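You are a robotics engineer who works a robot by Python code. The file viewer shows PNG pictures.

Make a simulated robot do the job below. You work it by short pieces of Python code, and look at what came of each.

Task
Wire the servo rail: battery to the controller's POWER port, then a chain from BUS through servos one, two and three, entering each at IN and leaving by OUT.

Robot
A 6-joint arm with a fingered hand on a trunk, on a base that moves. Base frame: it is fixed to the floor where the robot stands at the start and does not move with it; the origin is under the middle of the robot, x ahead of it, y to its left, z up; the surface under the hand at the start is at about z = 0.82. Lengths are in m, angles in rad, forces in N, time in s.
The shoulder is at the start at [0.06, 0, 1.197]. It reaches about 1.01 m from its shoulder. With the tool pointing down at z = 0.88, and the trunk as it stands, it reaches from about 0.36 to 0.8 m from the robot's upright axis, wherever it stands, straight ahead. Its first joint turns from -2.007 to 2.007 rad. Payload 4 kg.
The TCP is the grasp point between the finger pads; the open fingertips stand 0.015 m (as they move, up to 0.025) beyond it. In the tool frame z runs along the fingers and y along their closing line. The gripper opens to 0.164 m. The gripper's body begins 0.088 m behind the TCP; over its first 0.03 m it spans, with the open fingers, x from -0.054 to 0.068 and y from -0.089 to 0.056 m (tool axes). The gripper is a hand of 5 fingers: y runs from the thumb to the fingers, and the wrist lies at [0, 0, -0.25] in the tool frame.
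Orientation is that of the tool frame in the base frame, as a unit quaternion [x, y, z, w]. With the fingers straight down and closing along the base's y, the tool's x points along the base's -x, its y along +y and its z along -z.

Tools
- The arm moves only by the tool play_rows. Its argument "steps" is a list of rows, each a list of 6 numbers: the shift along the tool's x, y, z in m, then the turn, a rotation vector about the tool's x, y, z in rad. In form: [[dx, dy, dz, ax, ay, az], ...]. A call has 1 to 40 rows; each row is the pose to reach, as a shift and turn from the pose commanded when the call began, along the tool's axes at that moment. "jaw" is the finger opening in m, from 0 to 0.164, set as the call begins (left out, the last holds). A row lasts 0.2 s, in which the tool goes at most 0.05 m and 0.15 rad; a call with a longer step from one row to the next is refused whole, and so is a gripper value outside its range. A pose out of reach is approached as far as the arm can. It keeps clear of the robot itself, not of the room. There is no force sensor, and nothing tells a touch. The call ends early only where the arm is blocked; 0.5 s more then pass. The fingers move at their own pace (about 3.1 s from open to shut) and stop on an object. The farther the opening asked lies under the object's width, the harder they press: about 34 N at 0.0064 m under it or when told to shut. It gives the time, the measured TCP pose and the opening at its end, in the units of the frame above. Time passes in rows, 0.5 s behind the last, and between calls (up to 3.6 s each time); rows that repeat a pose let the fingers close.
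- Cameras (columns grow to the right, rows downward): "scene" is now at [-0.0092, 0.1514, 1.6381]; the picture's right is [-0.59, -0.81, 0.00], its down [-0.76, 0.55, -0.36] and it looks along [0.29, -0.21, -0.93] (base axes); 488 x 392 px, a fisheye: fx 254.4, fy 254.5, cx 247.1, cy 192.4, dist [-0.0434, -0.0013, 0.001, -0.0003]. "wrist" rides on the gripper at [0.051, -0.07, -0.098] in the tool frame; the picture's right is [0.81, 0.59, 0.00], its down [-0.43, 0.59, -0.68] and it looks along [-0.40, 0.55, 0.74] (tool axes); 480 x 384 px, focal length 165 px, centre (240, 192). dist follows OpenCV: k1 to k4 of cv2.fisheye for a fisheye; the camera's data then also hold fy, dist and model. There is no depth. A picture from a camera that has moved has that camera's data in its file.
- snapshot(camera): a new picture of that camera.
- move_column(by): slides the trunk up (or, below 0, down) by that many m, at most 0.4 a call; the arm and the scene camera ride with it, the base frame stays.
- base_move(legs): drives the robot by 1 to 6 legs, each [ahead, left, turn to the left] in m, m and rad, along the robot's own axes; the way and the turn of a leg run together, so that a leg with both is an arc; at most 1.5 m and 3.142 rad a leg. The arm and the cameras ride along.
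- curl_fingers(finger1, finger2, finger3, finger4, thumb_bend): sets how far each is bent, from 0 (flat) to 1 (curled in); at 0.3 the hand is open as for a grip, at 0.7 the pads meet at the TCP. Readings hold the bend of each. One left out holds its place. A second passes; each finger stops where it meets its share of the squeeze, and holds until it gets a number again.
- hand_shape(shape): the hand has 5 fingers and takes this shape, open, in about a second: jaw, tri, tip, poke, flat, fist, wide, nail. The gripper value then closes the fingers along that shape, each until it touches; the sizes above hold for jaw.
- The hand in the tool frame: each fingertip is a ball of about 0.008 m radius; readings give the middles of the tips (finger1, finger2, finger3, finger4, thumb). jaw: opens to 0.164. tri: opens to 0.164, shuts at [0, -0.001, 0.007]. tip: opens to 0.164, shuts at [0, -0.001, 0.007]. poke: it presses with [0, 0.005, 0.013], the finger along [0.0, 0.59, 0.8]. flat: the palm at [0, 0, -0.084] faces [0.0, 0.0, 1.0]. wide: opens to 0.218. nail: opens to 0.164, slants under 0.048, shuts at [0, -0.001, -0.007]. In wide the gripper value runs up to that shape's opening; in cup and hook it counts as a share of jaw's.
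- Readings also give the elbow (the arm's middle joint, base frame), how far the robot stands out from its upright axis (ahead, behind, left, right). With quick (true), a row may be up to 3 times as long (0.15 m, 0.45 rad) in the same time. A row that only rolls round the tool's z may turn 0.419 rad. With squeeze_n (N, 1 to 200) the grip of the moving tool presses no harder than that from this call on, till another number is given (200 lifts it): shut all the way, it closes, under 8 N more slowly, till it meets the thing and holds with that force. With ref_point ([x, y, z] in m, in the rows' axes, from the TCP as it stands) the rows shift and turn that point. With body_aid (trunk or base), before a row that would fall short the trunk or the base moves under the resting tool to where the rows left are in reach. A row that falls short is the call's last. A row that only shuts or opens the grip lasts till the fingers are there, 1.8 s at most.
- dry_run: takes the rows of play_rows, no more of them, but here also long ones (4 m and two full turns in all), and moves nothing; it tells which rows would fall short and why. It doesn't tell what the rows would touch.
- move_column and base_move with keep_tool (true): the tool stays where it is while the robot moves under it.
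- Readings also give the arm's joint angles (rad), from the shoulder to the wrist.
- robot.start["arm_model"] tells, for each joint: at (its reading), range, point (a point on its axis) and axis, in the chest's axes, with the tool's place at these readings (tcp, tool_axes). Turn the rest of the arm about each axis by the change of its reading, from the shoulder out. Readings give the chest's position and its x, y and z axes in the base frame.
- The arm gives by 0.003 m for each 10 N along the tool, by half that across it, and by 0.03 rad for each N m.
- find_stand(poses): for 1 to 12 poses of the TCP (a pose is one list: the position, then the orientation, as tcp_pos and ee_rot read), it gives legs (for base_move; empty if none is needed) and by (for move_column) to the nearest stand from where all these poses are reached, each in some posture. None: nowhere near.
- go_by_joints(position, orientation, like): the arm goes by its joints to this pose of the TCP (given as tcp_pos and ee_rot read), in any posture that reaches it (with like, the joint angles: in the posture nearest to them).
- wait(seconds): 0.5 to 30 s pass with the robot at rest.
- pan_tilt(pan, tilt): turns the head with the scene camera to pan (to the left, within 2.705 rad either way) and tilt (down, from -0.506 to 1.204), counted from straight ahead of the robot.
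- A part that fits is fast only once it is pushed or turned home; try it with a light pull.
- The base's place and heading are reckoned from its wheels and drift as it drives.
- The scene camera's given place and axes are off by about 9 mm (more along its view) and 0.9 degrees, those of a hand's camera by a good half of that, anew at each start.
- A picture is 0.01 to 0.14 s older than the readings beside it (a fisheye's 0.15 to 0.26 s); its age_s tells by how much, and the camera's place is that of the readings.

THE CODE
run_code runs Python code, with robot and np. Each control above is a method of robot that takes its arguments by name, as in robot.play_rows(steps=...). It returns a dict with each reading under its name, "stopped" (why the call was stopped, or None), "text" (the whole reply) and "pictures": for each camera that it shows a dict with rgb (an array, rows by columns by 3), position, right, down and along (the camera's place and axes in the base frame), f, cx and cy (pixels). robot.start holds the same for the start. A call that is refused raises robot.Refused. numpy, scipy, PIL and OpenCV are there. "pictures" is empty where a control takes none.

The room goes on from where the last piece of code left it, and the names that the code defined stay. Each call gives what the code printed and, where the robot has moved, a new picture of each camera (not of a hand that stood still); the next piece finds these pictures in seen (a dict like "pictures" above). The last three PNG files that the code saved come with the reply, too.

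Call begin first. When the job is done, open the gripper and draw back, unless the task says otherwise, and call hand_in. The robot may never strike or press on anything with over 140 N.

Request:
begin()

```text
The code runs in /workdir/runs/start0.
time_s: 0.0
tcp_pos: [0.5192, -0.0074, 1.136]
ee_rot: [0.0, 1.0, -0.001, 0.0]
gripper_width: 0.164
shape: jaw
bend: [0.3, 0.3, 0.3, 0.3, 0.3]
fingertips: [[0.0848, -0.0281, 0.0066], [0.0528, 0.0728, 0.0078], [-0.0531, 0.0722, 0.0067], [-0.0854, -0.028, 0.0072], [0.0002, -0.0905, 0.0078]]
joint angles: [0.019, 0.126, 0.0, 1.934, 0.0, 1.082, -1.59]
elbow: [0.1445, -0.0032, 1.5421]
trunk travel left (down, up): [-0.725, 0.265]
robot x, y, heading: [0.0004, -0.0002, 0.002]
stands out: [0.616, 0.308, 0.308, 0.308]
chest position: [0.0012, 0.0005, 1.1966]
chest axes: [[1.0, 0.0, -0.001], [0.0, 1.0, -0.0008], [0.001, 0.0008, 1.0]]
head pan, tilt: [-0.625, 1.201]
at 0 s; pictures: scene, wrist
```

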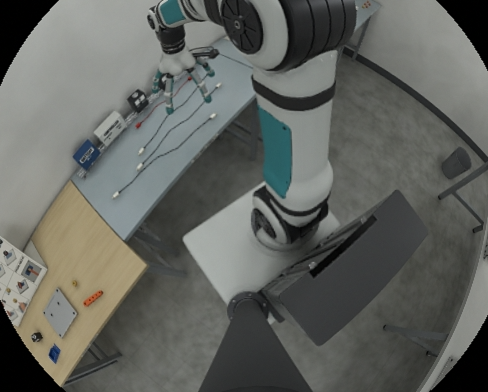

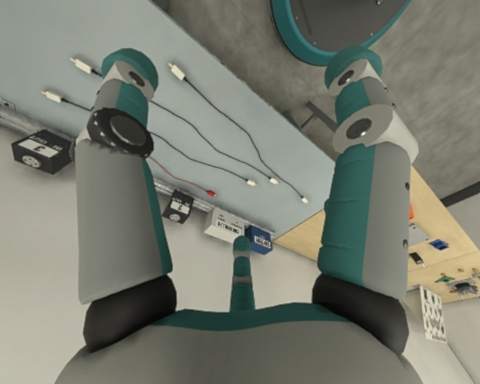

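```python
import numpy as np, cv2, json
from PIL import Image
from scipy.spatial.transform import Rotation as R
s=robot.start
for k,v in s.items():
    if k not in('pictures','text'): print(k,v)
for c,p in s['pictures'].items():
    print(c,{k:v for k,v in p.items() if k!='rgb'})
def save(p,name,crop=None,sc=2):
    im=p['rgb'] if isinstance(p,dict) else p
    if crop: im=im[crop[1]:crop[3],crop[0]:crop[2]]
    im=cv2.resize(np.ascontiguousarray(im),None,fx=sc,fy=sc,interpolation=cv2.INTER_CUBIC)
    Image.fromarray(im).save(name)
save(s['pictures']['scene'],'a.png',(40,0,280,240),4)
save(s['pictures']['wrist'],'b.png',None,2.5)
```

```text
stopped None
time_s 0.0
tcp_pos [0.5192, -0.0074, 1.136]
ee_rot [0.0, 1.0, -0.001, 0.0]
gripper_width 0.164
shape jaw
bend [0.3, 0.3, 0.3, 0.3, 0.3]
fingertips [[0.0848, -0.0281, 0.0066], [0.0528, 0.0728, 0.0078], [-0.0531, 0.0722, 0.0067], [-0.0854, -0.028, 0.0072], [0.0002, -0.0905, 0.0078]]
joint angles [0.019, 0.126, 0.0, 1.934, 0.0, 1.082, -1.59]
elbow [0.1445, -0.0032, 1.5421]
trunk travel left (down, up) [-0.725, 0.265]
robot x, y, heading [0.0004, -0.0002, 0.002]
stands out [0.616, 0.308, 0.308, 0.308]
chest position [0.0012, 0.0005, 1.1966]
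chest axes [[1.0, 0.0, -0.001], [0.0, 1.0, -0.0008], [0.001, 0.0008, 1.0]]
head pan, tilt [-0.625, 1.201]
arm_model {'at': [0.01885, 0.12514, 0.0, 1.93365, -0.00017, 1.08298, -1.58947], 'range': [[-1.95477, 1.95477], [-0.31416, 2.70526], [0.0, 0.0], [0.03491, 2.56563], [-2.86234, 2.86234], [-1.41372, 1.41372], [-3.00197, 3.00197]], 'point': [[0.0589, -0.0009, -0.0996], [0.0588, -0.001, 0.0004], [0.0719, -0.0013, 0.1054], [0.1411, -0.0028, 0.3456], [0.2736, -0.0053, 0.3195], [0.5165, -0.0097, 0.1909], [0.5166, -0.0097, 0.1209]], 'axis': [[0.001, 0.0008, -1.0], [0.0188, 0.9998, 0.0008], [0.0, 0.0, 0.0], [0.0188, 0.9998, 0.0008], [0.8836, -0.0162, -0.4679], [0.0187, 0.9998, 0.0007], [0.0009, 0.0007, -1.0]], 'slides': [False, False, False, False, False, False, False], 'tcp': [0.5167, -0.0095, -0.0591], 'tool_axes': [[-1.0, 0.0, -0.0009], [0.0, 1.0, 0.0007], [0.0009, 0.0007, -1.0]]}
scene {'position': array([-0.0092,  0.1514,  1.6381]), 'right': array([-0.5853, -0.8108,  0.0013]), 'down': array([-0.7561,  0.5452, -0.362 ]), 'along': array([ 0.2928, -0.2128, -0.9322]), 'f': 254.4, 'cx': 247.1, 'cy': 192.4, 'fy': 254.5, 'dist': array([-0.0434, -0.0013,  0.001 , -0.0003]), 'model': 'fisheye', 'age_s': 0.199}
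wrist {'position': array([ 0.4677, -0.0769,  1.2355]), 'right': array([-8.094e-01,  5.872e-01,  7.000e-04]), 'down': array([0.4324, 0.5953, 0.6773]), 'along': array([ 0.3973,  0.5485, -0.7358]), 'f': 165.4, 'cx': 240.0, 'cy': 192.0, 'age_s': 0.048}
at 0 s; pictures: a.png, b.png
```

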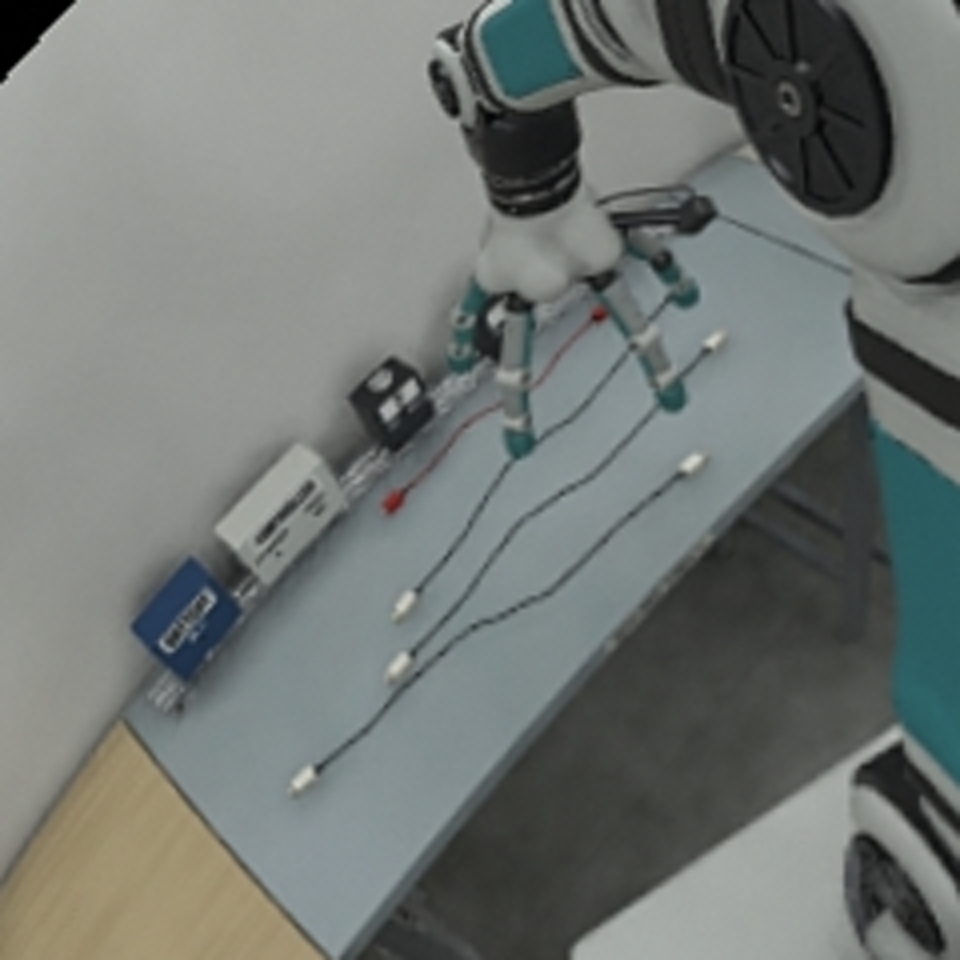

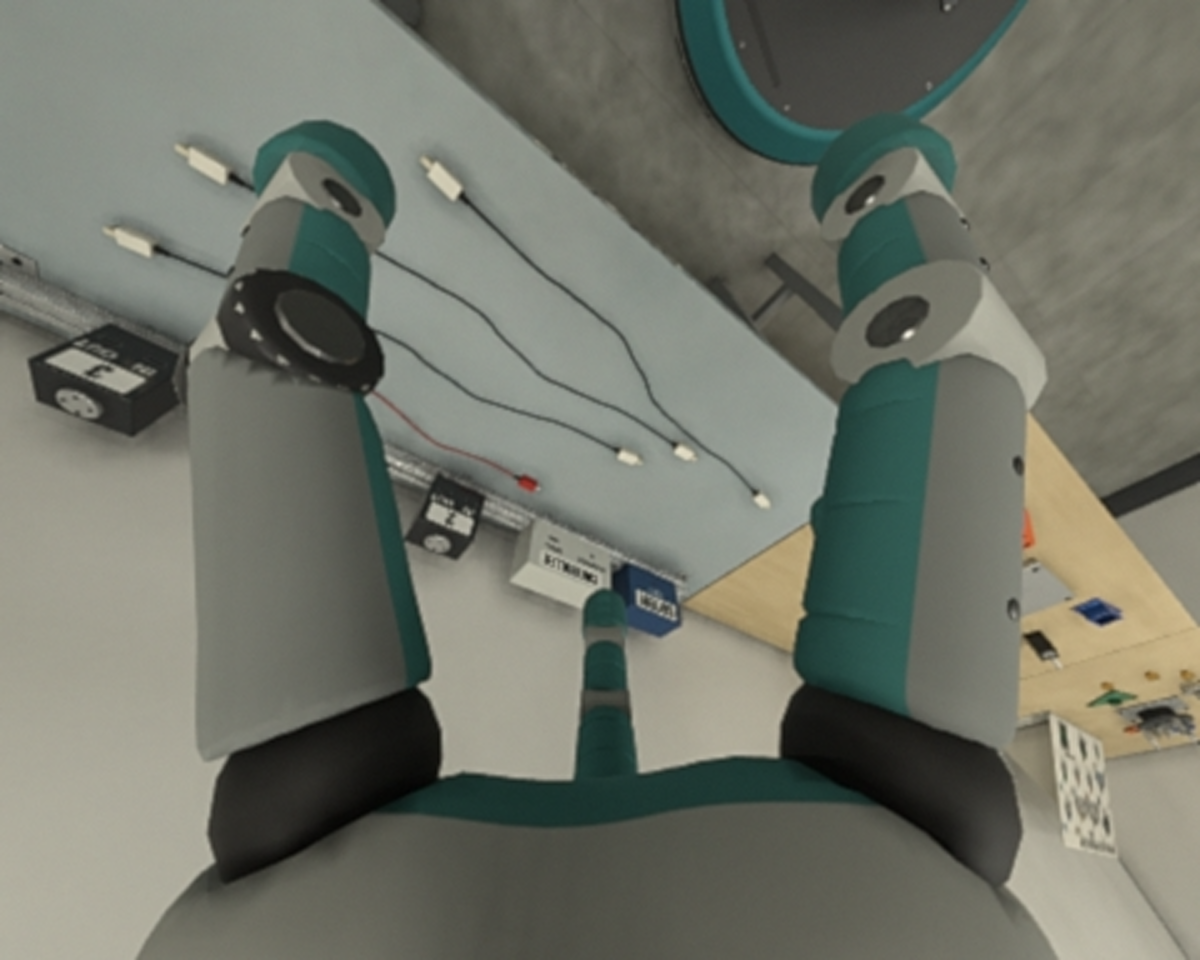

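```python
def ray(p,u,v):
    if p.get('model')=='fisheye':
        K=np.array([[p['f'],0,p['cx']],[0,p['fy'],p['cy']],[0,0,1.]])
        x,y=cv2.fisheye.undistortPoints(np.array([[[u,v]]],float),K,np.array(p['dist'],float))[0,0]
    else:
        x,y=(u-p['cx'])/p['f'],(v-p['cy'])/p['f']
    d=np.array(p['along'])+x*np.array(p['right'])+y*np.array(p['down'])
    return d/np.linalg.norm(d)
def onz(p,u,v,z):
    d=ray(p,u,v);o=np.array(p['position']);return o+d*(z-o[2])/d[2]
def proj(p,P):
    P=np.asarray(P,float);q=P-np.array(p['position'])
    x=q@np.array(p['right']);y=q@np.array(p['down']);z=q@np.array(p['along'])
    if p.get('model')=='fisheye':
        r=np.hypot(x,y)+1e-12;th=np.arctan2(r,z);k=p['dist']
        td=th*(1+k[0]*th**2+k[1]*th**4+k[2]*th**6+k[3]*th**8)
        return np.stack([p['cx']+p['f']*td*x/r,p['cy']+p['fy']*td*y/r],-1)
    z=np.where(z>1e-4,z,1e-4)
    return np.stack([p['cx']+p['f']*x/z,p['cy']+p['f']*y/z],-1)
def tri(obs):
    A=np.zeros((3,3));b=np.zeros(3)
    for p,u,v in obs:
        d=ray(p,u,v);M=np.eye(3)-np.outer(d,d);A+=M;b+=M@np.array(p['position'])
    X=np.linalg.solve(A,b)
    return X,[np.round(proj(p,X)-[u,v],1).tolist() for p,u,v in obs]
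def top(p,name,xr=(0.3,0.9),yr=(-0.5,0.6),z=0.82,res=0.001,grid=0.05):
    xs=np.arange(xr[1],xr[0],-res);ys=np.arange(yr[1],yr[0],-res)
    Y,X=np.meshgrid(ys,xs);uv=proj(p,np.stack([X,Y,np.full_like(X,z)],-1)).astype(np.float32)
    im=cv2.remap(p['rgb'],uv[...,0],uv[...,1],cv2.INTER_CUBIC)
    if grid:
        for x in np.arange(np.ceil(xr[0]/grid)*grid,xr[1],grid):
            r=int(round((xr[1]-x)/res));cv2.line(im,(0,r),(12,r),(255,255,0),1);cv2.putText(im,'%.3f'%x,(14,r+4),0,0.4,(255,255,0),1)
            for y in np.arange(np.ceil(yr[0]/grid)*grid,yr[1],grid):
                c=int(round((yr[1]-y)/res));cv2.circle(im,(c,r),1,(255,0,255),-1)
        for y in np.arange(np.ceil(yr[0]/grid)*grid,yr[1],grid):
            c=int(round((yr[1]-y)/res));cv2.line(im,(c,0),(c,12),(255,255,0),1);cv2.putText(im,'%.3f'%y,(c-18,24),0,0.35,(255,255,0),1)
    if name: Image.fromarray(im).save(name)
    return im
r=robot.pan_tilt(pan=0.0,tilt=0.85)
print(r['text'])
p=robot.snapshot(camera='scene')['pictures']['scene']
print({k:v for k,v in p.items() if k!='rgb'})
save(p,'a.png',None,2.5)
top(p,'b.png')
top(s['pictures']['wrist'],'c.png')
```

```text
time_s: 1.4
tcp_pos: [0.519, -0.0074, 1.1362]
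ee_rot: [0.0, 1.0, -0.001, 0.0]
gripper_width: 0.164
shape: jaw
bend: [0.3, 0.3, 0.3, 0.3, 0.3]
fingertips: [[0.0848, -0.0281, 0.0066], [0.0528, 0.0728, 0.0078], [-0.0531, 0.0722, 0.0067], [-0.0854, -0.028, 0.0072], [0.0002, -0.0905, 0.0078]]
joint angles: [0.019, 0.126, 0.0, 1.934, -0.002, 1.084, -1.588]
elbow: [0.1445, -0.0032, 1.5421]
trunk travel left (down, up): [-0.725, 0.265]
robot x, y, heading: [0.0004, -0.0002, 0.002]
stands out: [0.616, 0.308, 0.308, 0.308]
chest position: [0.0013, 0.0005, 1.1966]
chest axes: [[1.0, 0.0, -0.0011], [0.0, 1.0, -0.0008], [0.0011, 0.0008, 1.0]]
head pan, tilt: [0.0, 0.85]
{'position': array([0.0283, 0.1869, 1.664 ]), 'right': array([ 2.e-04, -1.e+00,  8.e-04]), 'down': array([-7.523e-01, -7.000e-04, -6.589e-01]), 'along': array([ 6.589e-01, -5.000e-04, -7.523e-01]), 'f': 254.4, 'cx': 247.1, 'cy': 192.4, 'fy': 254.5, 'dist': array([-0.0434, -0.0013,  0.001 , -0.0003]), 'model': 'fisheye', 'age_s': 0.189}
at 1 s; pictures: scene, wrist, a.png, b.png, c.png
```

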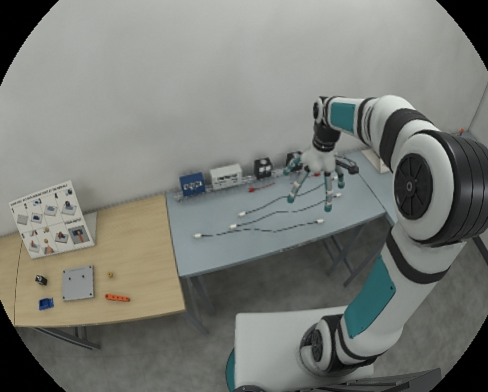

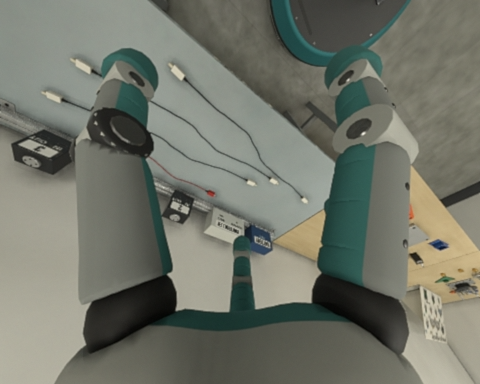

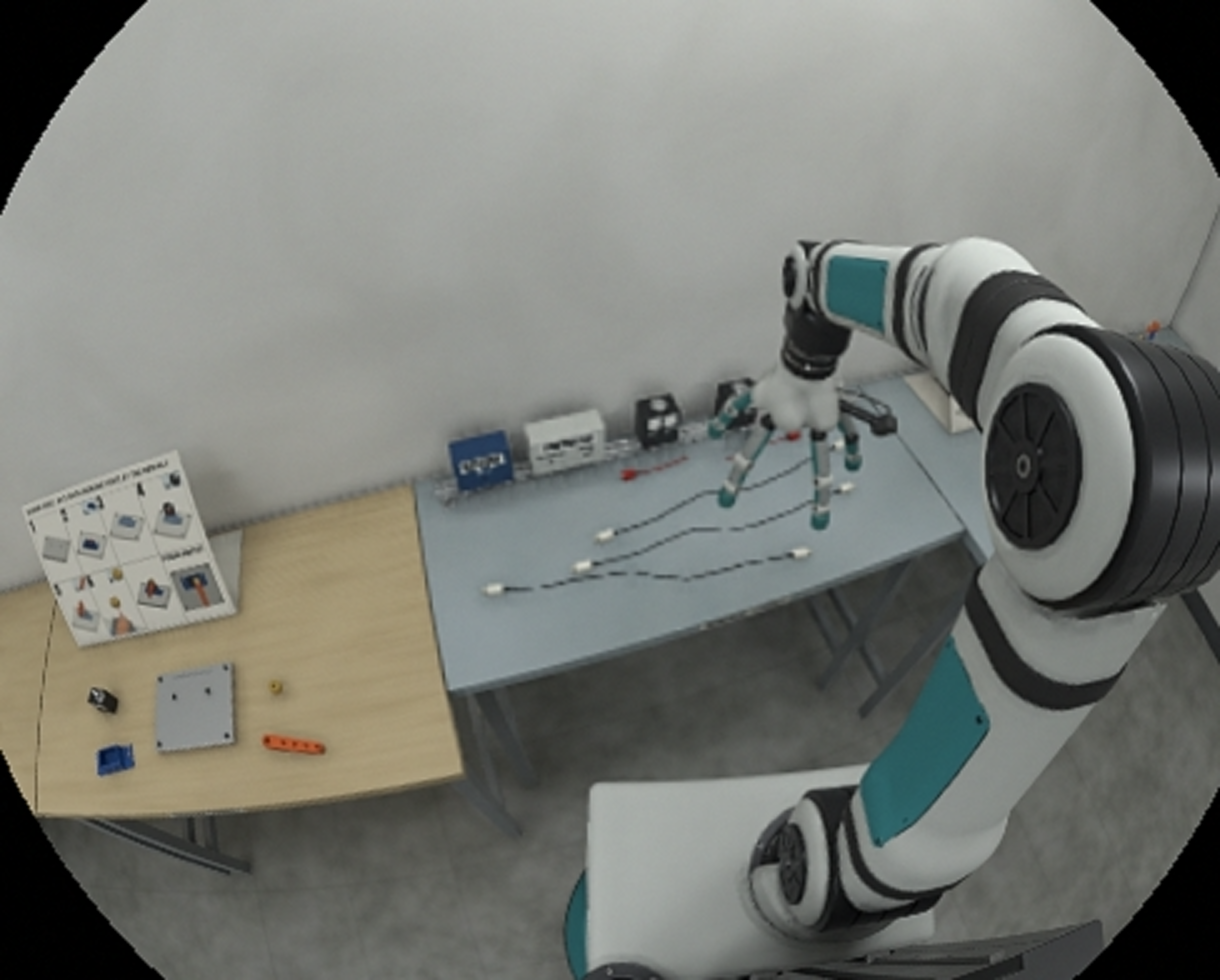

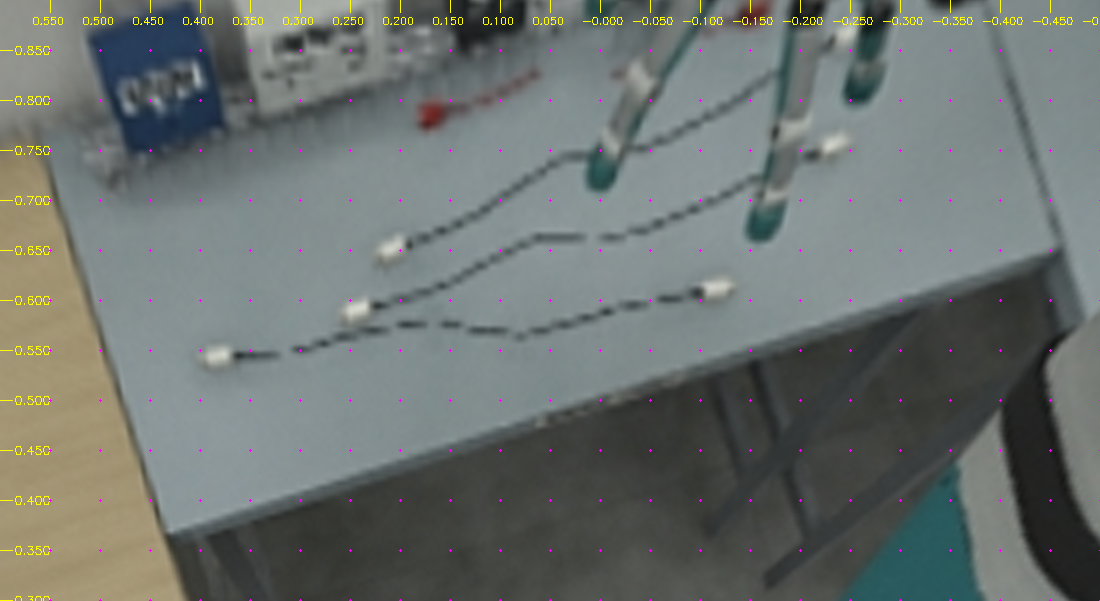

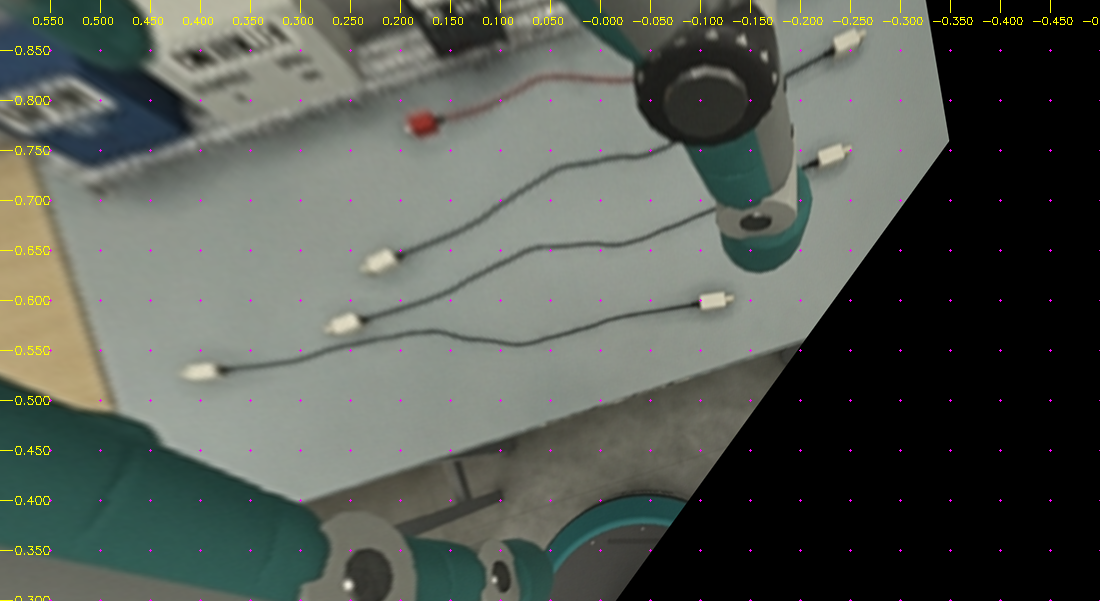

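```python
ST={}
def upd(r,reset=False):
    ST['r']=r
    ST['p']=np.array(r['tcp_pos']);ST['R']=R.from_quat(r['ee_rot'])
    if reset or 'cp' not in ST: ST['cp']=ST['p'].copy();ST['cR']=ST['R']
    return r
def brief(r=None):
    r=r or ST['r']
    print('t',r['time_s'],'tcp',r['tcp_pos'],'q',r['ee_rot'],'w',r['gripper_width'],'stop',r['stopped'],'J',r['joint angles'])
r=robot.base_move(legs=[[0,0,0.305],[0.09,-0.16,0]])
upd(r,True);print(r['text'])
p=robot.snapshot(camera='scene')['pictures']['scene']
save(p,'a.png',(100,100,400,300),4)
```

```text
time_s: 4.3
tcp_pos: [0.6336, 0.0244, 1.1367]
ee_rot: [-0.154, 0.988, -0.001, -0.001]
gripper_width: 0.164
shape: jaw
bend: [0.3, 0.3, 0.3, 0.3, 0.3]
fingertips: [[0.0848, -0.0281, 0.0066], [0.0528, 0.0728, 0.0078], [-0.0531, 0.0722, 0.0067], [-0.0854, -0.028, 0.0072], [0.0002, -0.0905, 0.0078]]
joint angles: [0.019, 0.126, 0.0, 1.932, -0.002, 1.086, -1.588]
elbow: [0.2736, -0.0831, 1.5402]
trunk travel left (down, up): [-0.725, 0.265]
robot x, y, heading: [0.1347, -0.1259, 0.308]
stands out: [0.616, 0.346, 0.308, 0.308]
chest position: [0.1371, -0.1246, 1.1964]
chest axes: [[0.9527, 0.3039, -0.0013], [-0.3039, 0.9527, -0.0006], [0.001, 0.0009, 1.0]]
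head pan, tilt: [0.0, 0.85]
at 4 s; pictures: scene, wrist, a.png
```

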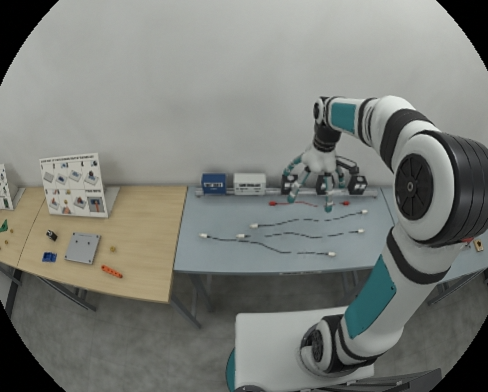

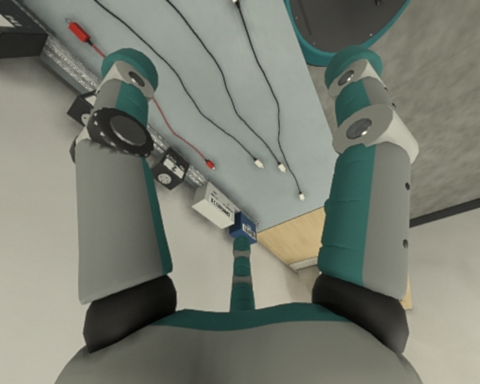

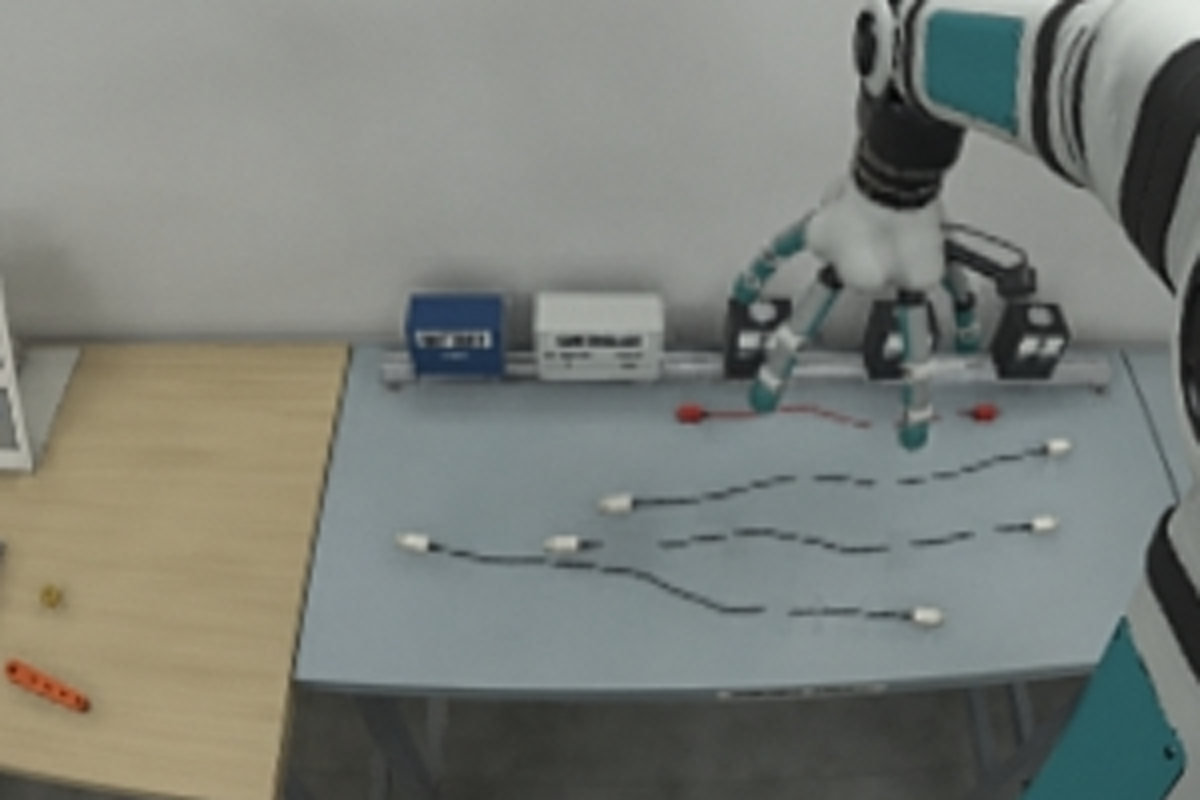

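```python
OW=np.array([0.1347,-0.1259,0]);RW=R.from_euler('z',0.308)
def toW(P): return RW.inv().apply(np.asarray(P,float)-OW)
def frW(P): return RW.apply(np.asarray(P,float))+OW
def camW(p):
    q=dict(p);q['position']=toW(p['position'])
    for k in('right','down','along'): q[k]=RW.inv().apply(np.array(p[k],float))
    return q
def upd(r,reset=False):
    ST['r']=r
    ST['p']=toW(r['tcp_pos']);ST['R']=RW.inv()*R.from_quat(r['ee_rot'])
    if reset: ST['cp']=ST['p'].copy();ST['cR']=ST['R']
    return r
upd(r,True)
np.set_printoptions(precision=4,suppress=True,linewidth=150)
def brief():
    r=ST['r']
    print('t',r['time_s'],'p',ST['p'],'err',ST['p']-ST['cp'],'rerr',(ST['R']*ST['cR'].inv()).as_rotvec(),'w',r['gripper_width'],'stop',r['stopped'],'J',r['joint angles'])
R0=R.from_quat([0,1,0,0])
def Rt(yaw=0,pitch=0,roll=0):
    # yaw about W z first (deg); then pitch about W y (fingers lean toward +x for pitch>0); roll about W x
    return R.from_euler('x',roll,degrees=True)*R.from_euler('y',-pitch,degrees=True)*R.from_euler('z',yaw,degrees=True)*R0
def mkrows(wps,step=0.03,astep=0.12,hold=0):
    p0,r0=ST['cp'],ST['cR'];poses=[]
    for p1,r1 in wps:
        p1=np.asarray(p1,float);rv=(r0.inv()*r1).as_rotvec()
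        n=max(1,int(np.ceil(np.linalg.norm(p1-p0)/step-1e-6)),int(np.ceil(np.linalg.norm(rv)/astep-1e-6)))
        for i in range(1,n+1): poses.append((p0+(p1-p0)*i/n,r0*R.from_rotvec(rv*i/n)))
        p0,r0=p1,r1
    poses+= [poses[-1]]*hold
    return poses
def rel(poses):
    return [list(map(float,np.r_[ST['cR'].inv().apply(p-ST['cp']),(ST['cR'].inv()*r).as_rotvec()])) for p,r in poses]
def path(wps,step=0.03,astep=0.12,hold=0,quiet=False,**kw):
    poses=mkrows(wps,step,astep,hold)
    while poses:
        n=min(40,len(poses))
        while n>1 and (ST['cR'].inv()*poses[n-1][1]).magnitude()>2.8: n-=1
        ch,poses=poses[:n],poses[n:]
        r=robot.play_rows(steps=rel(ch),**kw);upd(r)
        ST['cp'],ST['cR']=ch[-1][0].copy(),ch[-1][1]
        kw.pop('jaw',None)
        if r['stopped']:
            print('STOPPED',r['text']);upd(r,True);break
    if not quiet: brief()
    return r
def go(p=None,r=None,**kw):
    return path([(ST['cp'] if p is None else p,ST['cR'] if r is None else r)],**kw)
def dry(wps):
    poses=[(np.asarray(p,float),r) for p,r in wps]
    print(robot.dry_run(steps=rel(poses))['text'])
def snap(c='wrist'):
    p=camW(robot.snapshot(camera=c)['pictures'][c]);p['tp']=ST['p'].copy();p['tR']=ST['R'];return p
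def upright(p,name,crop=None,sc=2.5):
    save(p,name,crop,sc)
brief()
dry([([0.5,0,1.1],Rt(-54))])
go([0.5,0.0,1.10],Rt(-54))
print(ST['r']['text'])
w=snap();save(w['rgb'][::-1,::-1],'a.png',None,2.5)
```

```text
t 4.3 p [ 0.521  -0.008   1.1367] err [0. 0. 0.] rerr [0. 0. 0.] w 0.164 stop None J [0.019, 0.126, 0.0, 1.932, -0.002, 1.086, -1.588]
every row is in reach
fingertips at the last pose, as now bent (base frame): [[0.525, 0.052, 1.093], [0.61, 0.115, 1.094], [0.696, 0.052, 1.094], [0.662, -0.049, 1.093], [0.556, -0.048, 1.093]]
t 7.0 p [ 0.4987 -0.003   1.1014] err [-0.0013 -0.003   0.0014] rerr [0.0012 0.0016 0.0017] w 0.164 stop None J [0.005, 0.113, 0.0, 2.044, 0.0, 0.986, -0.635]
time_s: 7.0
tcp_pos: [0.6108, 0.0224, 1.1014]
ee_rot: [0.311, 0.95, 0.0, -0.001]
gripper_width: 0.164
shape: jaw
bend: [0.3, 0.3, 0.3, 0.3, 0.3]
fingertips: [[0.0848, -0.0281, 0.0066], [0.0528, 0.0728, 0.0078], [-0.0531, 0.0722, 0.0067], [-0.0854, -0.028, 0.0072], [0.0002, -0.0905, 0.0078]]
joint angles: [0.005, 0.113, 0.0, 2.044, 0.0, 0.986, -0.635]
elbow: [0.2675, -0.0833, 1.5433]
joints allow a turn about the tool's z of: [3.491, -2.269]
trunk travel left (down, up): [-0.725, 0.265]
robot x, y, heading: [0.1347, -0.1259, 0.308]
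stands out: [0.597, 0.346, 0.308, 0.308]
chest position: [0.1367, -0.1245, 1.1964]
chest axes: [[0.9527, 0.304, -0.0009], [-0.304, 0.9527, -0.0008], [0.0006, 0.0011, 1.0]]
head pan, tilt: [0.0, 0.85]
at 7 s; pictures: scene, wrist, a.png
```

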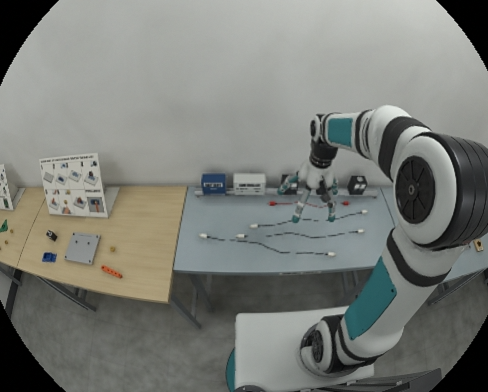

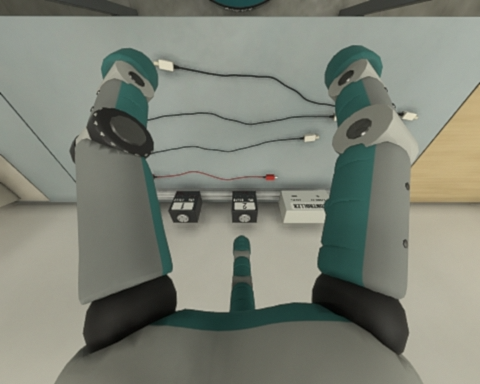

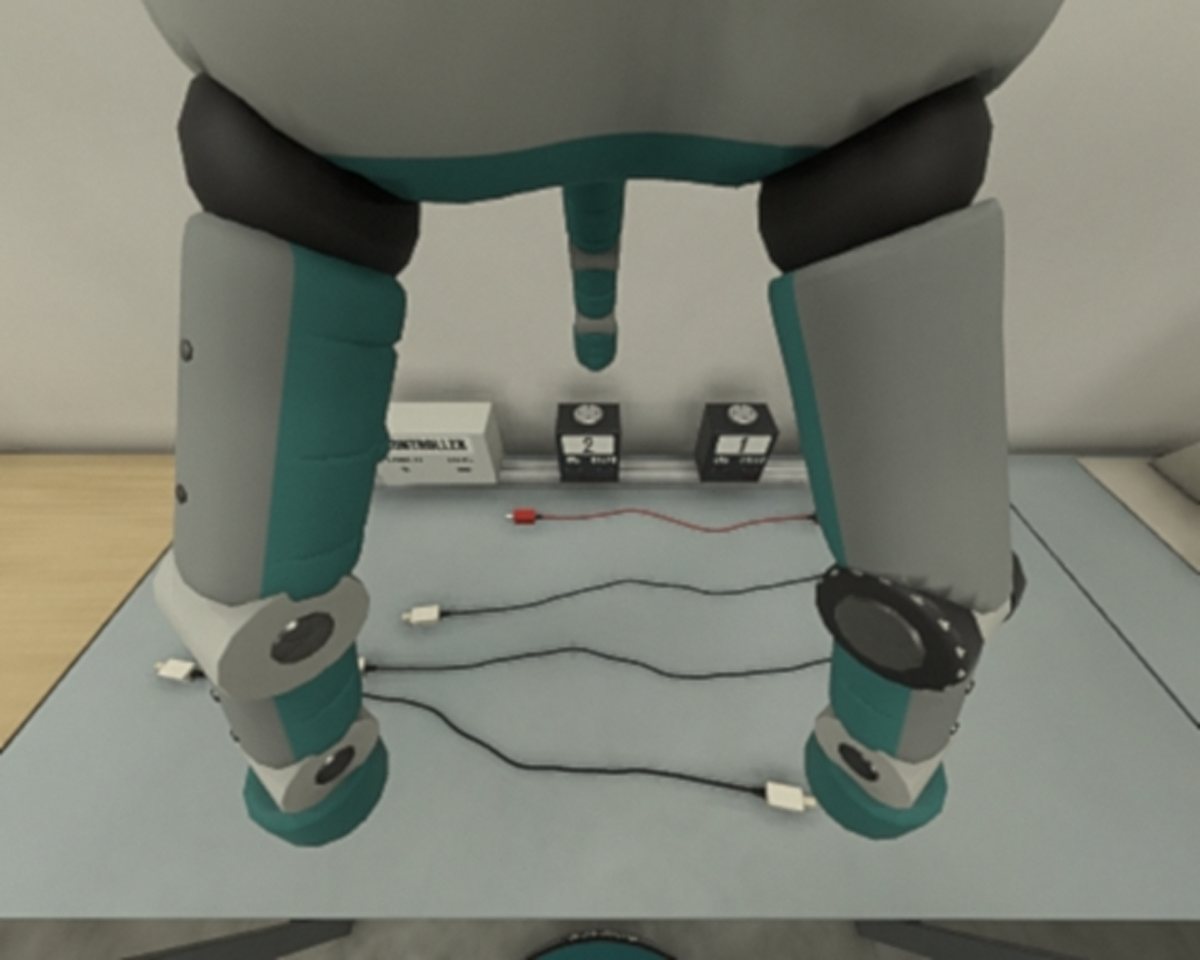

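```python
top(w,'a.png',xr=(0.35,0.85),yr=(-0.55,0.55))
W0=w
go([0.56,0.0,0.95],Rt(-54))
w1=snap();save(w1['rgb'][::-1,::-1],'b.png',(120,100,360,300),5)
sc=snap('scene');top(sc,'c.png',xr=(0.35,0.85),yr=(-0.55,0.55))
```

```text
t 8.7 p [ 0.5596 -0.0011  0.9516] err [-0.0004 -0.0011  0.0016] rerr [0.0007 0.0044 0.0017] w 0.164 stop None J [0.003, 0.508, 0.0, 1.93, 0.002, 0.705, -0.634]
at 9 s; pictures: scene, wrist, a.png, b.png, c.png
```

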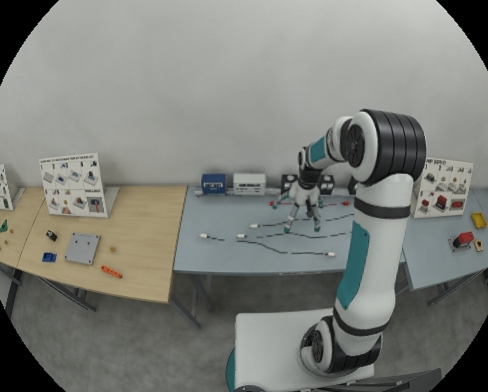

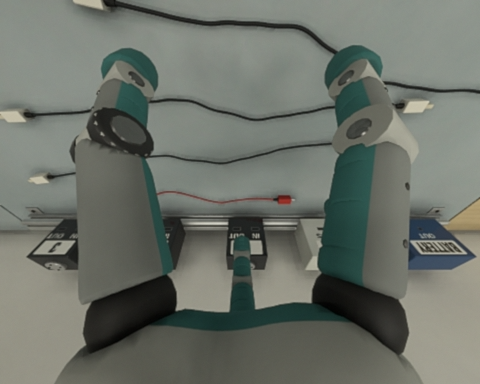

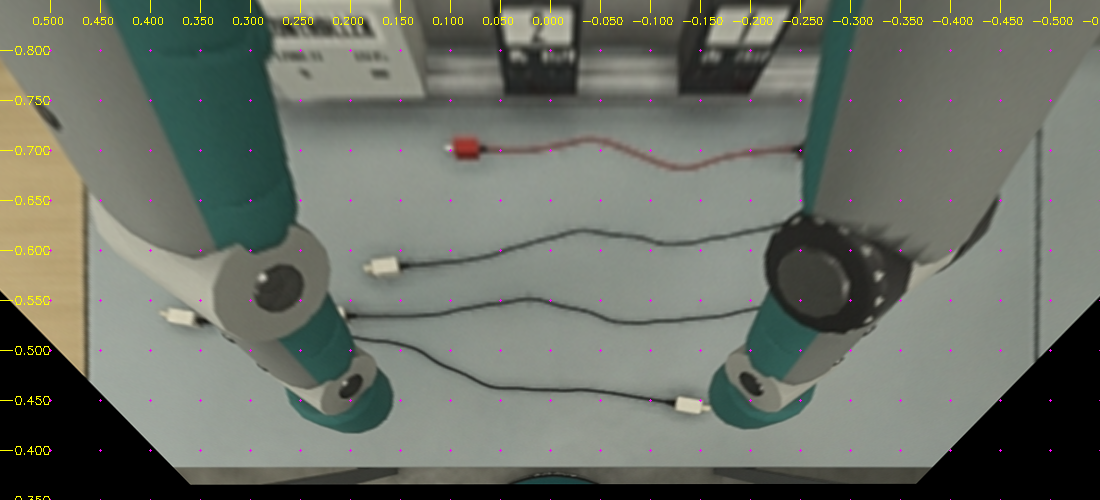

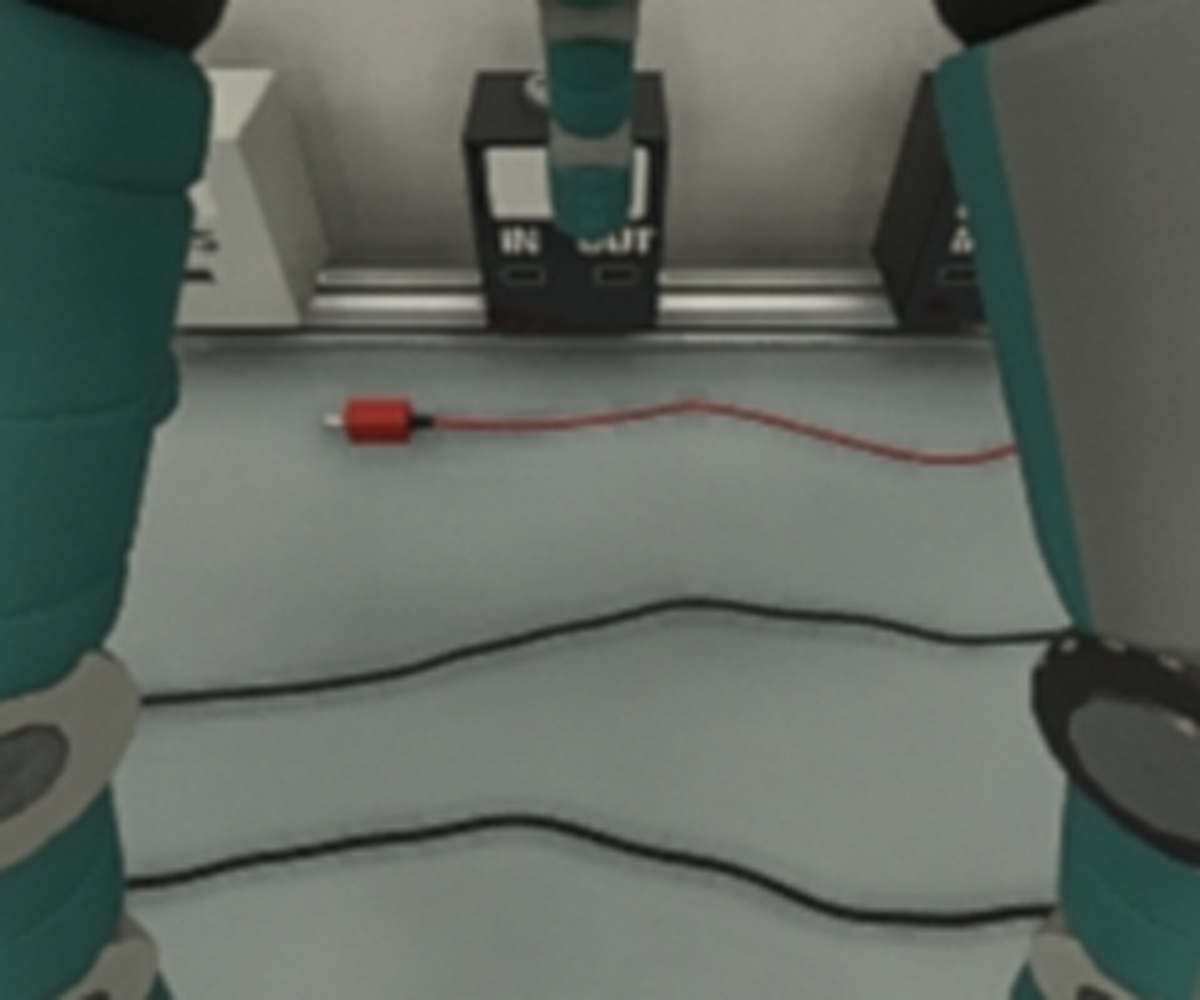

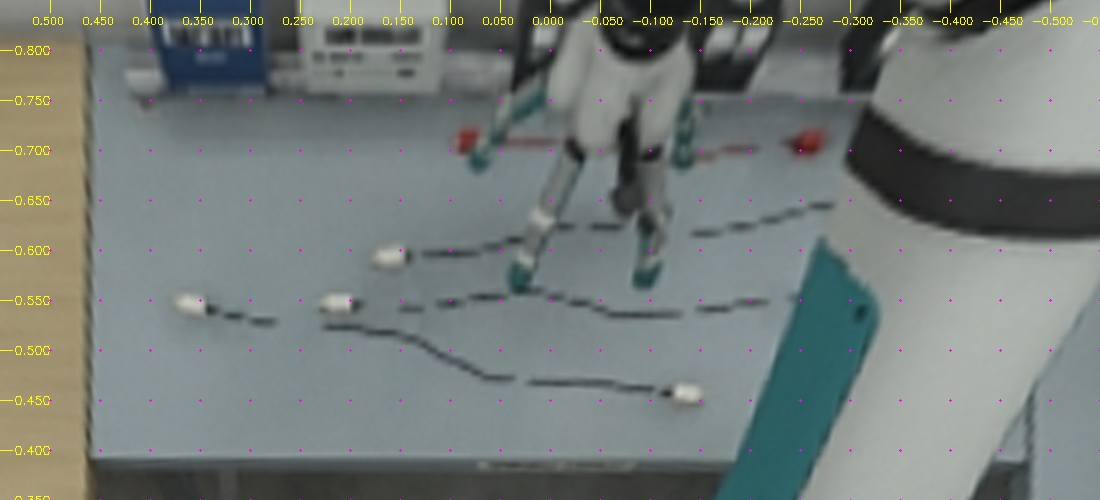

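```python
go([0.54,0.0,1.0],Rt(-54))
ims=[]
for sh in ['tip','tri','nail']:
    r=robot.hand_shape(shape=sh);upd(r)
    print(sh,'open',r['gripper_width'],r['bend'],r['fingertips'])
    a=snap()['rgb'][::-1,::-1]
    r=go(jaw=0.016,hold=10,quiet=True)
    print(sh,'16',r['gripper_width'],r['bend'],r['fingertips'])
    b=snap()['rgb'][::-1,::-1]
    c=cv2.resize(snap('scene')['rgb'][130:250,240:390],(480,384),interpolation=cv2.INTER_CUBIC)
    ims.append(np.hstack([a,b,c]))
Image.fromarray(np.vstack(ims)).save('a.png')
```

```text
t 9.5 p [ 0.5392 -0.0009  0.9988] err [-0.0008 -0.0009 -0.0012] rerr [0.     0.     0.0017] w 0.164 stop None J [0.002, 0.375, 0.0, 1.986, 0.0, 0.78, -0.63]
tip open 0.164 [0.09, 0.3, 0.3, 0.09, 0.27] [[0.1101, -0.0354, -0.0085], [0.0528, 0.0728, 0.0078], [-0.0531, 0.0722, 0.0067], [-0.11, -0.0354, -0.0092], [0.0002, -0.0905, 0.0078]]
tip 16 0.0155 [0.0, 0.66, 0.66, 0.0, 0.66] [[0.1128, -0.0365, -0.0114], [0.0096, 0.0128, 0.0065], [-0.0099, 0.0134, 0.007], [-0.1137, -0.0368, -0.0109], [-0.0003, -0.016, 0.0078]]
tri open 0.1567 [0.0, 0.31, 0.31, 0.0, 0.32] [[0.1128, -0.0365, -0.0114], [0.0519, 0.0708, 0.0083], [-0.0512, 0.0713, 0.0081], [-0.1137, -0.0368, -0.0109], [-0.0002, -0.0916, 0.0055]]
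tri 16 0.0157 [0.0, 0.66, 0.66, 0.0, 0.66] [[0.1128, -0.0365, -0.0114], [0.009, 0.0132, 0.0071], [-0.0086, 0.0134, 0.0061], [-0.1137, -0.0368, -0.0109], [0.0001, -0.0166, 0.0063]]
nail open 0.1556 [0.0, 0.31, 0.31, 0.0, 0.32] [[0.1128, -0.0365, -0.0114], [0.0529, 0.072, 0.0067], [-0.0517, 0.0718, 0.0069], [-0.1137, -0.0368, -0.0109], [0.0003, -0.0892, 0.0074]]
nail 16 0.0159 [0.0, 0.72, 0.72, 0.0, 0.6] [[0.1128, -0.0365, -0.0114], [0.0087, 0.0132, -0.0067], [-0.0087, 0.0129, -0.0079], [-0.1137, -0.0368, -0.0109], [0.0001, -0.0162, -0.0081]]
at 28 s; pictures: scene, wrist, a.png
```

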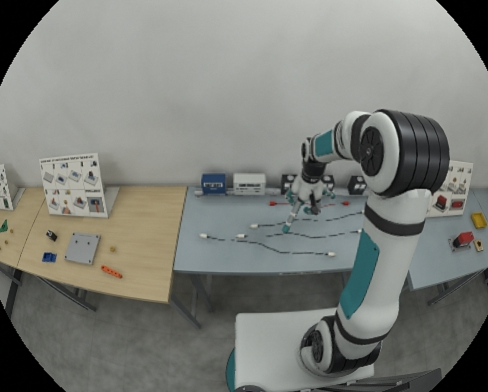

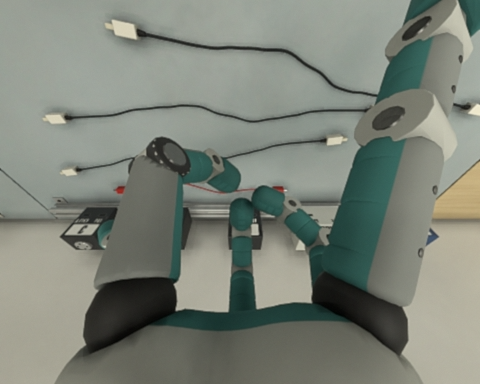

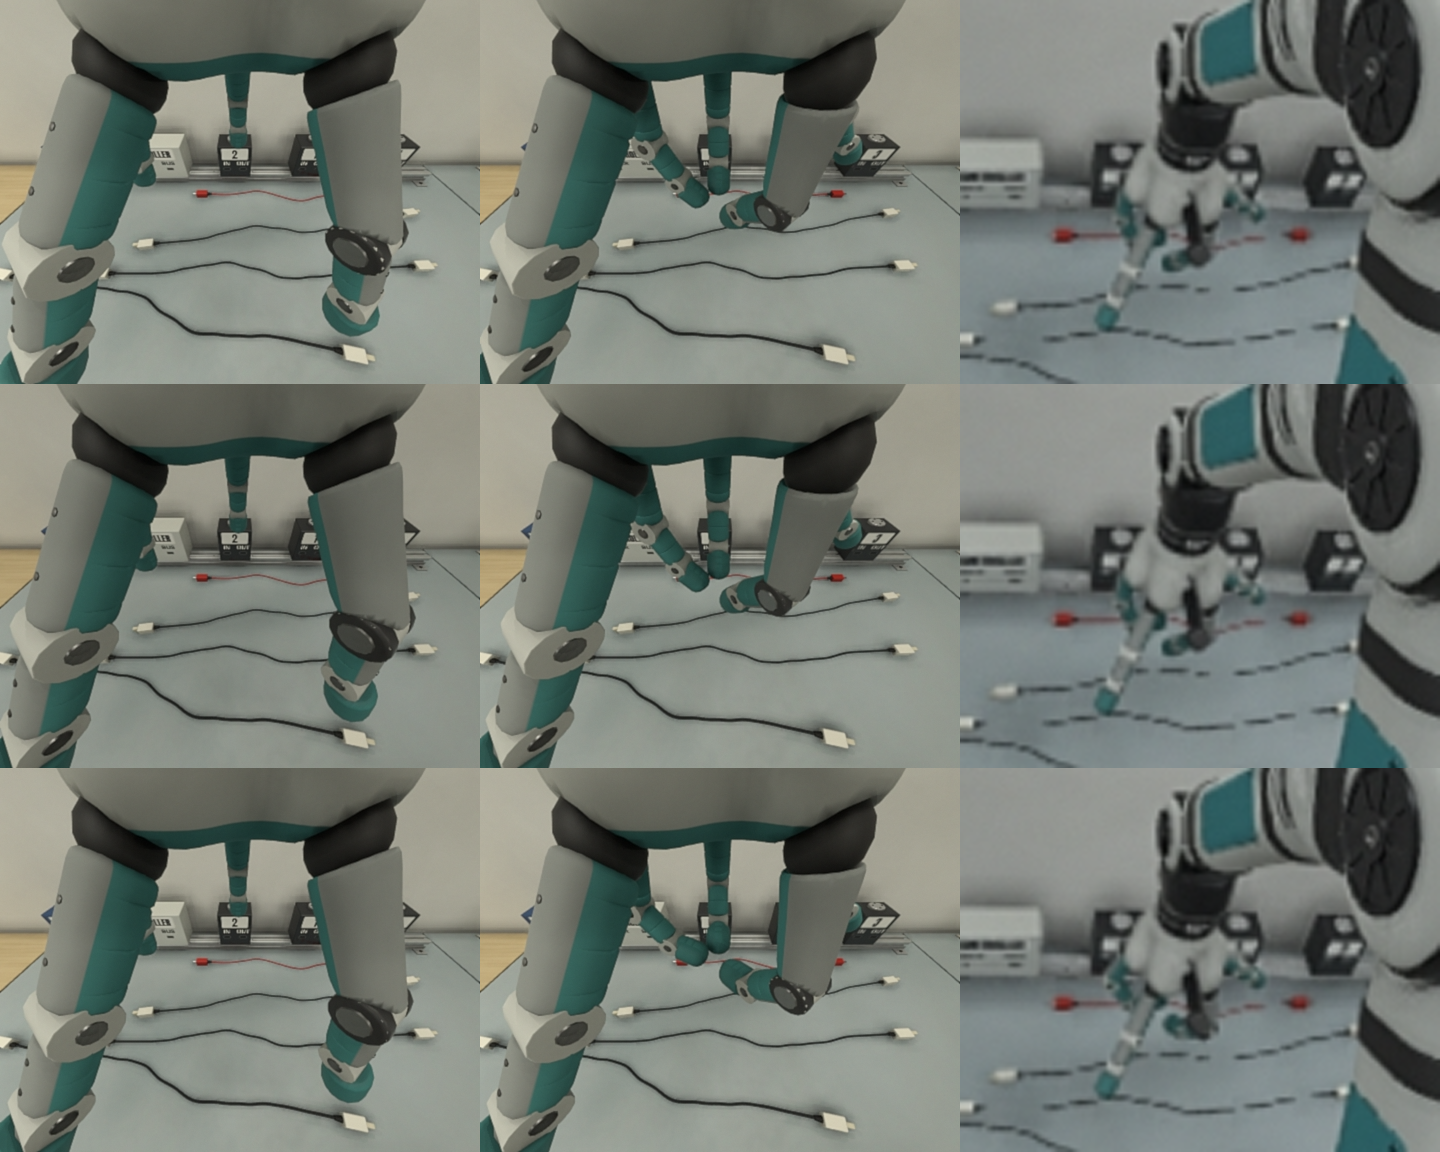

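```python
ims=[]
def rec(n):
    r=ST['r'];print(n,r['gripper_width'],r['bend'],r['fingertips'])
    ims.append(snap()['rgb'][::-1,::-1])
for sh in ['flat','fist','poke','wide']:
    upd(robot.hand_shape(shape=sh));rec(sh)
upd(robot.hand_shape(shape='tip'))
upd(robot.curl_fingers(finger1=1,finger4=1));upd(robot.wait(seconds=2));rec('14 curled')
upd(robot.curl_fingers(finger2=0.62,finger3=0.62,thumb_bend=0.62));upd(robot.wait(seconds=2));rec('pinch')
upd(robot.curl_fingers(finger1=0.85,finger4=0.85));upd(robot.wait(seconds=1));rec('.85')
upd(robot.curl_fingers(finger1=0.5,finger4=0.5));upd(robot.wait(seconds=2));rec('.5')
upd(robot.curl_fingers(finger1=0.0,finger4=0.0,finger2=0,finger3=0,thumb_bend=0));upd(robot.wait(seconds=2));rec('0')
Image.fromarray(np.vstack([np.hstack(ims[i:i+3]) for i in (0,3,6)])).save('a.png')
```

```text
flat 0.0 [0.55, 0.58, 0.57, 0.56, 0.8] [[0.0292, -0.0056, 0.0164], [0.0139, 0.0199, 0.0148], [-0.0138, 0.0243, 0.0147], [-0.03, -0.0021, 0.0158], [-0.0003, 0.0241, -0.0087]]
fist 0.0 [0.74, 0.81, 0.82, 0.84, 0.96] [[0.0043, 0.0003, -0.0014], [0.0017, -0.0059, -0.0137], [-0.0063, -0.0121, -0.0146], [0.0152, -0.0139, -0.0191], [0.0003, 0.0183, -0.0311]]
poke 0.0 [0.76, 0.75, 0.76, 0.76, 0.85] [[0.0249, -0.0067, -0.0312], [0.0137, 0.0202, -0.0288], [-0.0156, 0.0198, -0.0308], [-0.0245, -0.0085, -0.031], [-0.0002, 0.0009, 0.0065]]
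wide 0.2171 [0.08, 0.08, 0.06, 0.08, 0.0] [[0.1102, -0.0359, -0.0104], [0.0687, 0.0942, -0.01], [-0.0691, 0.0943, -0.0101], [-0.111, -0.0358, -0.0096], [-0.0001, -0.1166, -0.0105]]
14 curled 0.0787 [0.75, 0.3, 0.3, 0.76, 0.32] [[0.0054, 0.003, -0.0039], [0.0526, 0.0732, 0.0071], [-0.0533, 0.0725, 0.0056], [-0.0047, 0.0028, -0.0068], [0.0003, -0.0902, 0.0068]]
pinch 0.0143 [0.75, 0.62, 0.62, 0.76, 0.62] [[0.0054, 0.003, -0.0039], [0.0153, 0.0208, 0.007], [-0.0135, 0.0201, 0.006], [-0.0047, 0.0028, -0.0068], [0.0, -0.0251, 0.006]]
.85 0.0127 [0.74, 0.62, 0.62, 0.75, 0.62] [[0.0063, 0.0018, -0.0022], [0.0153, 0.0208, 0.007], [-0.0135, 0.0201, 0.006], [-0.0046, 0.0013, -0.0041], [0.0, -0.0251, 0.006]]
.5 0.032 [0.5, 0.62, 0.62, 0.5, 0.62] [[0.0464, -0.0145, 0.0058], [0.0153, 0.0208, 0.007], [-0.0135, 0.0201, 0.006], [-0.0468, -0.0141, 0.0054], [0.0, -0.0251, 0.006]]
0 0.1235 [0.02, 0.08, 0.02, 0.0, 0.0] [[0.1115, -0.0357, -0.0107], [0.0681, 0.094, -0.0099], [-0.0684, 0.0947, -0.0104], [-0.1116, -0.036, -0.0111], [-0.0004, -0.119, -0.013]]
at 48 s; pictures: scene, wrist, a.png
```

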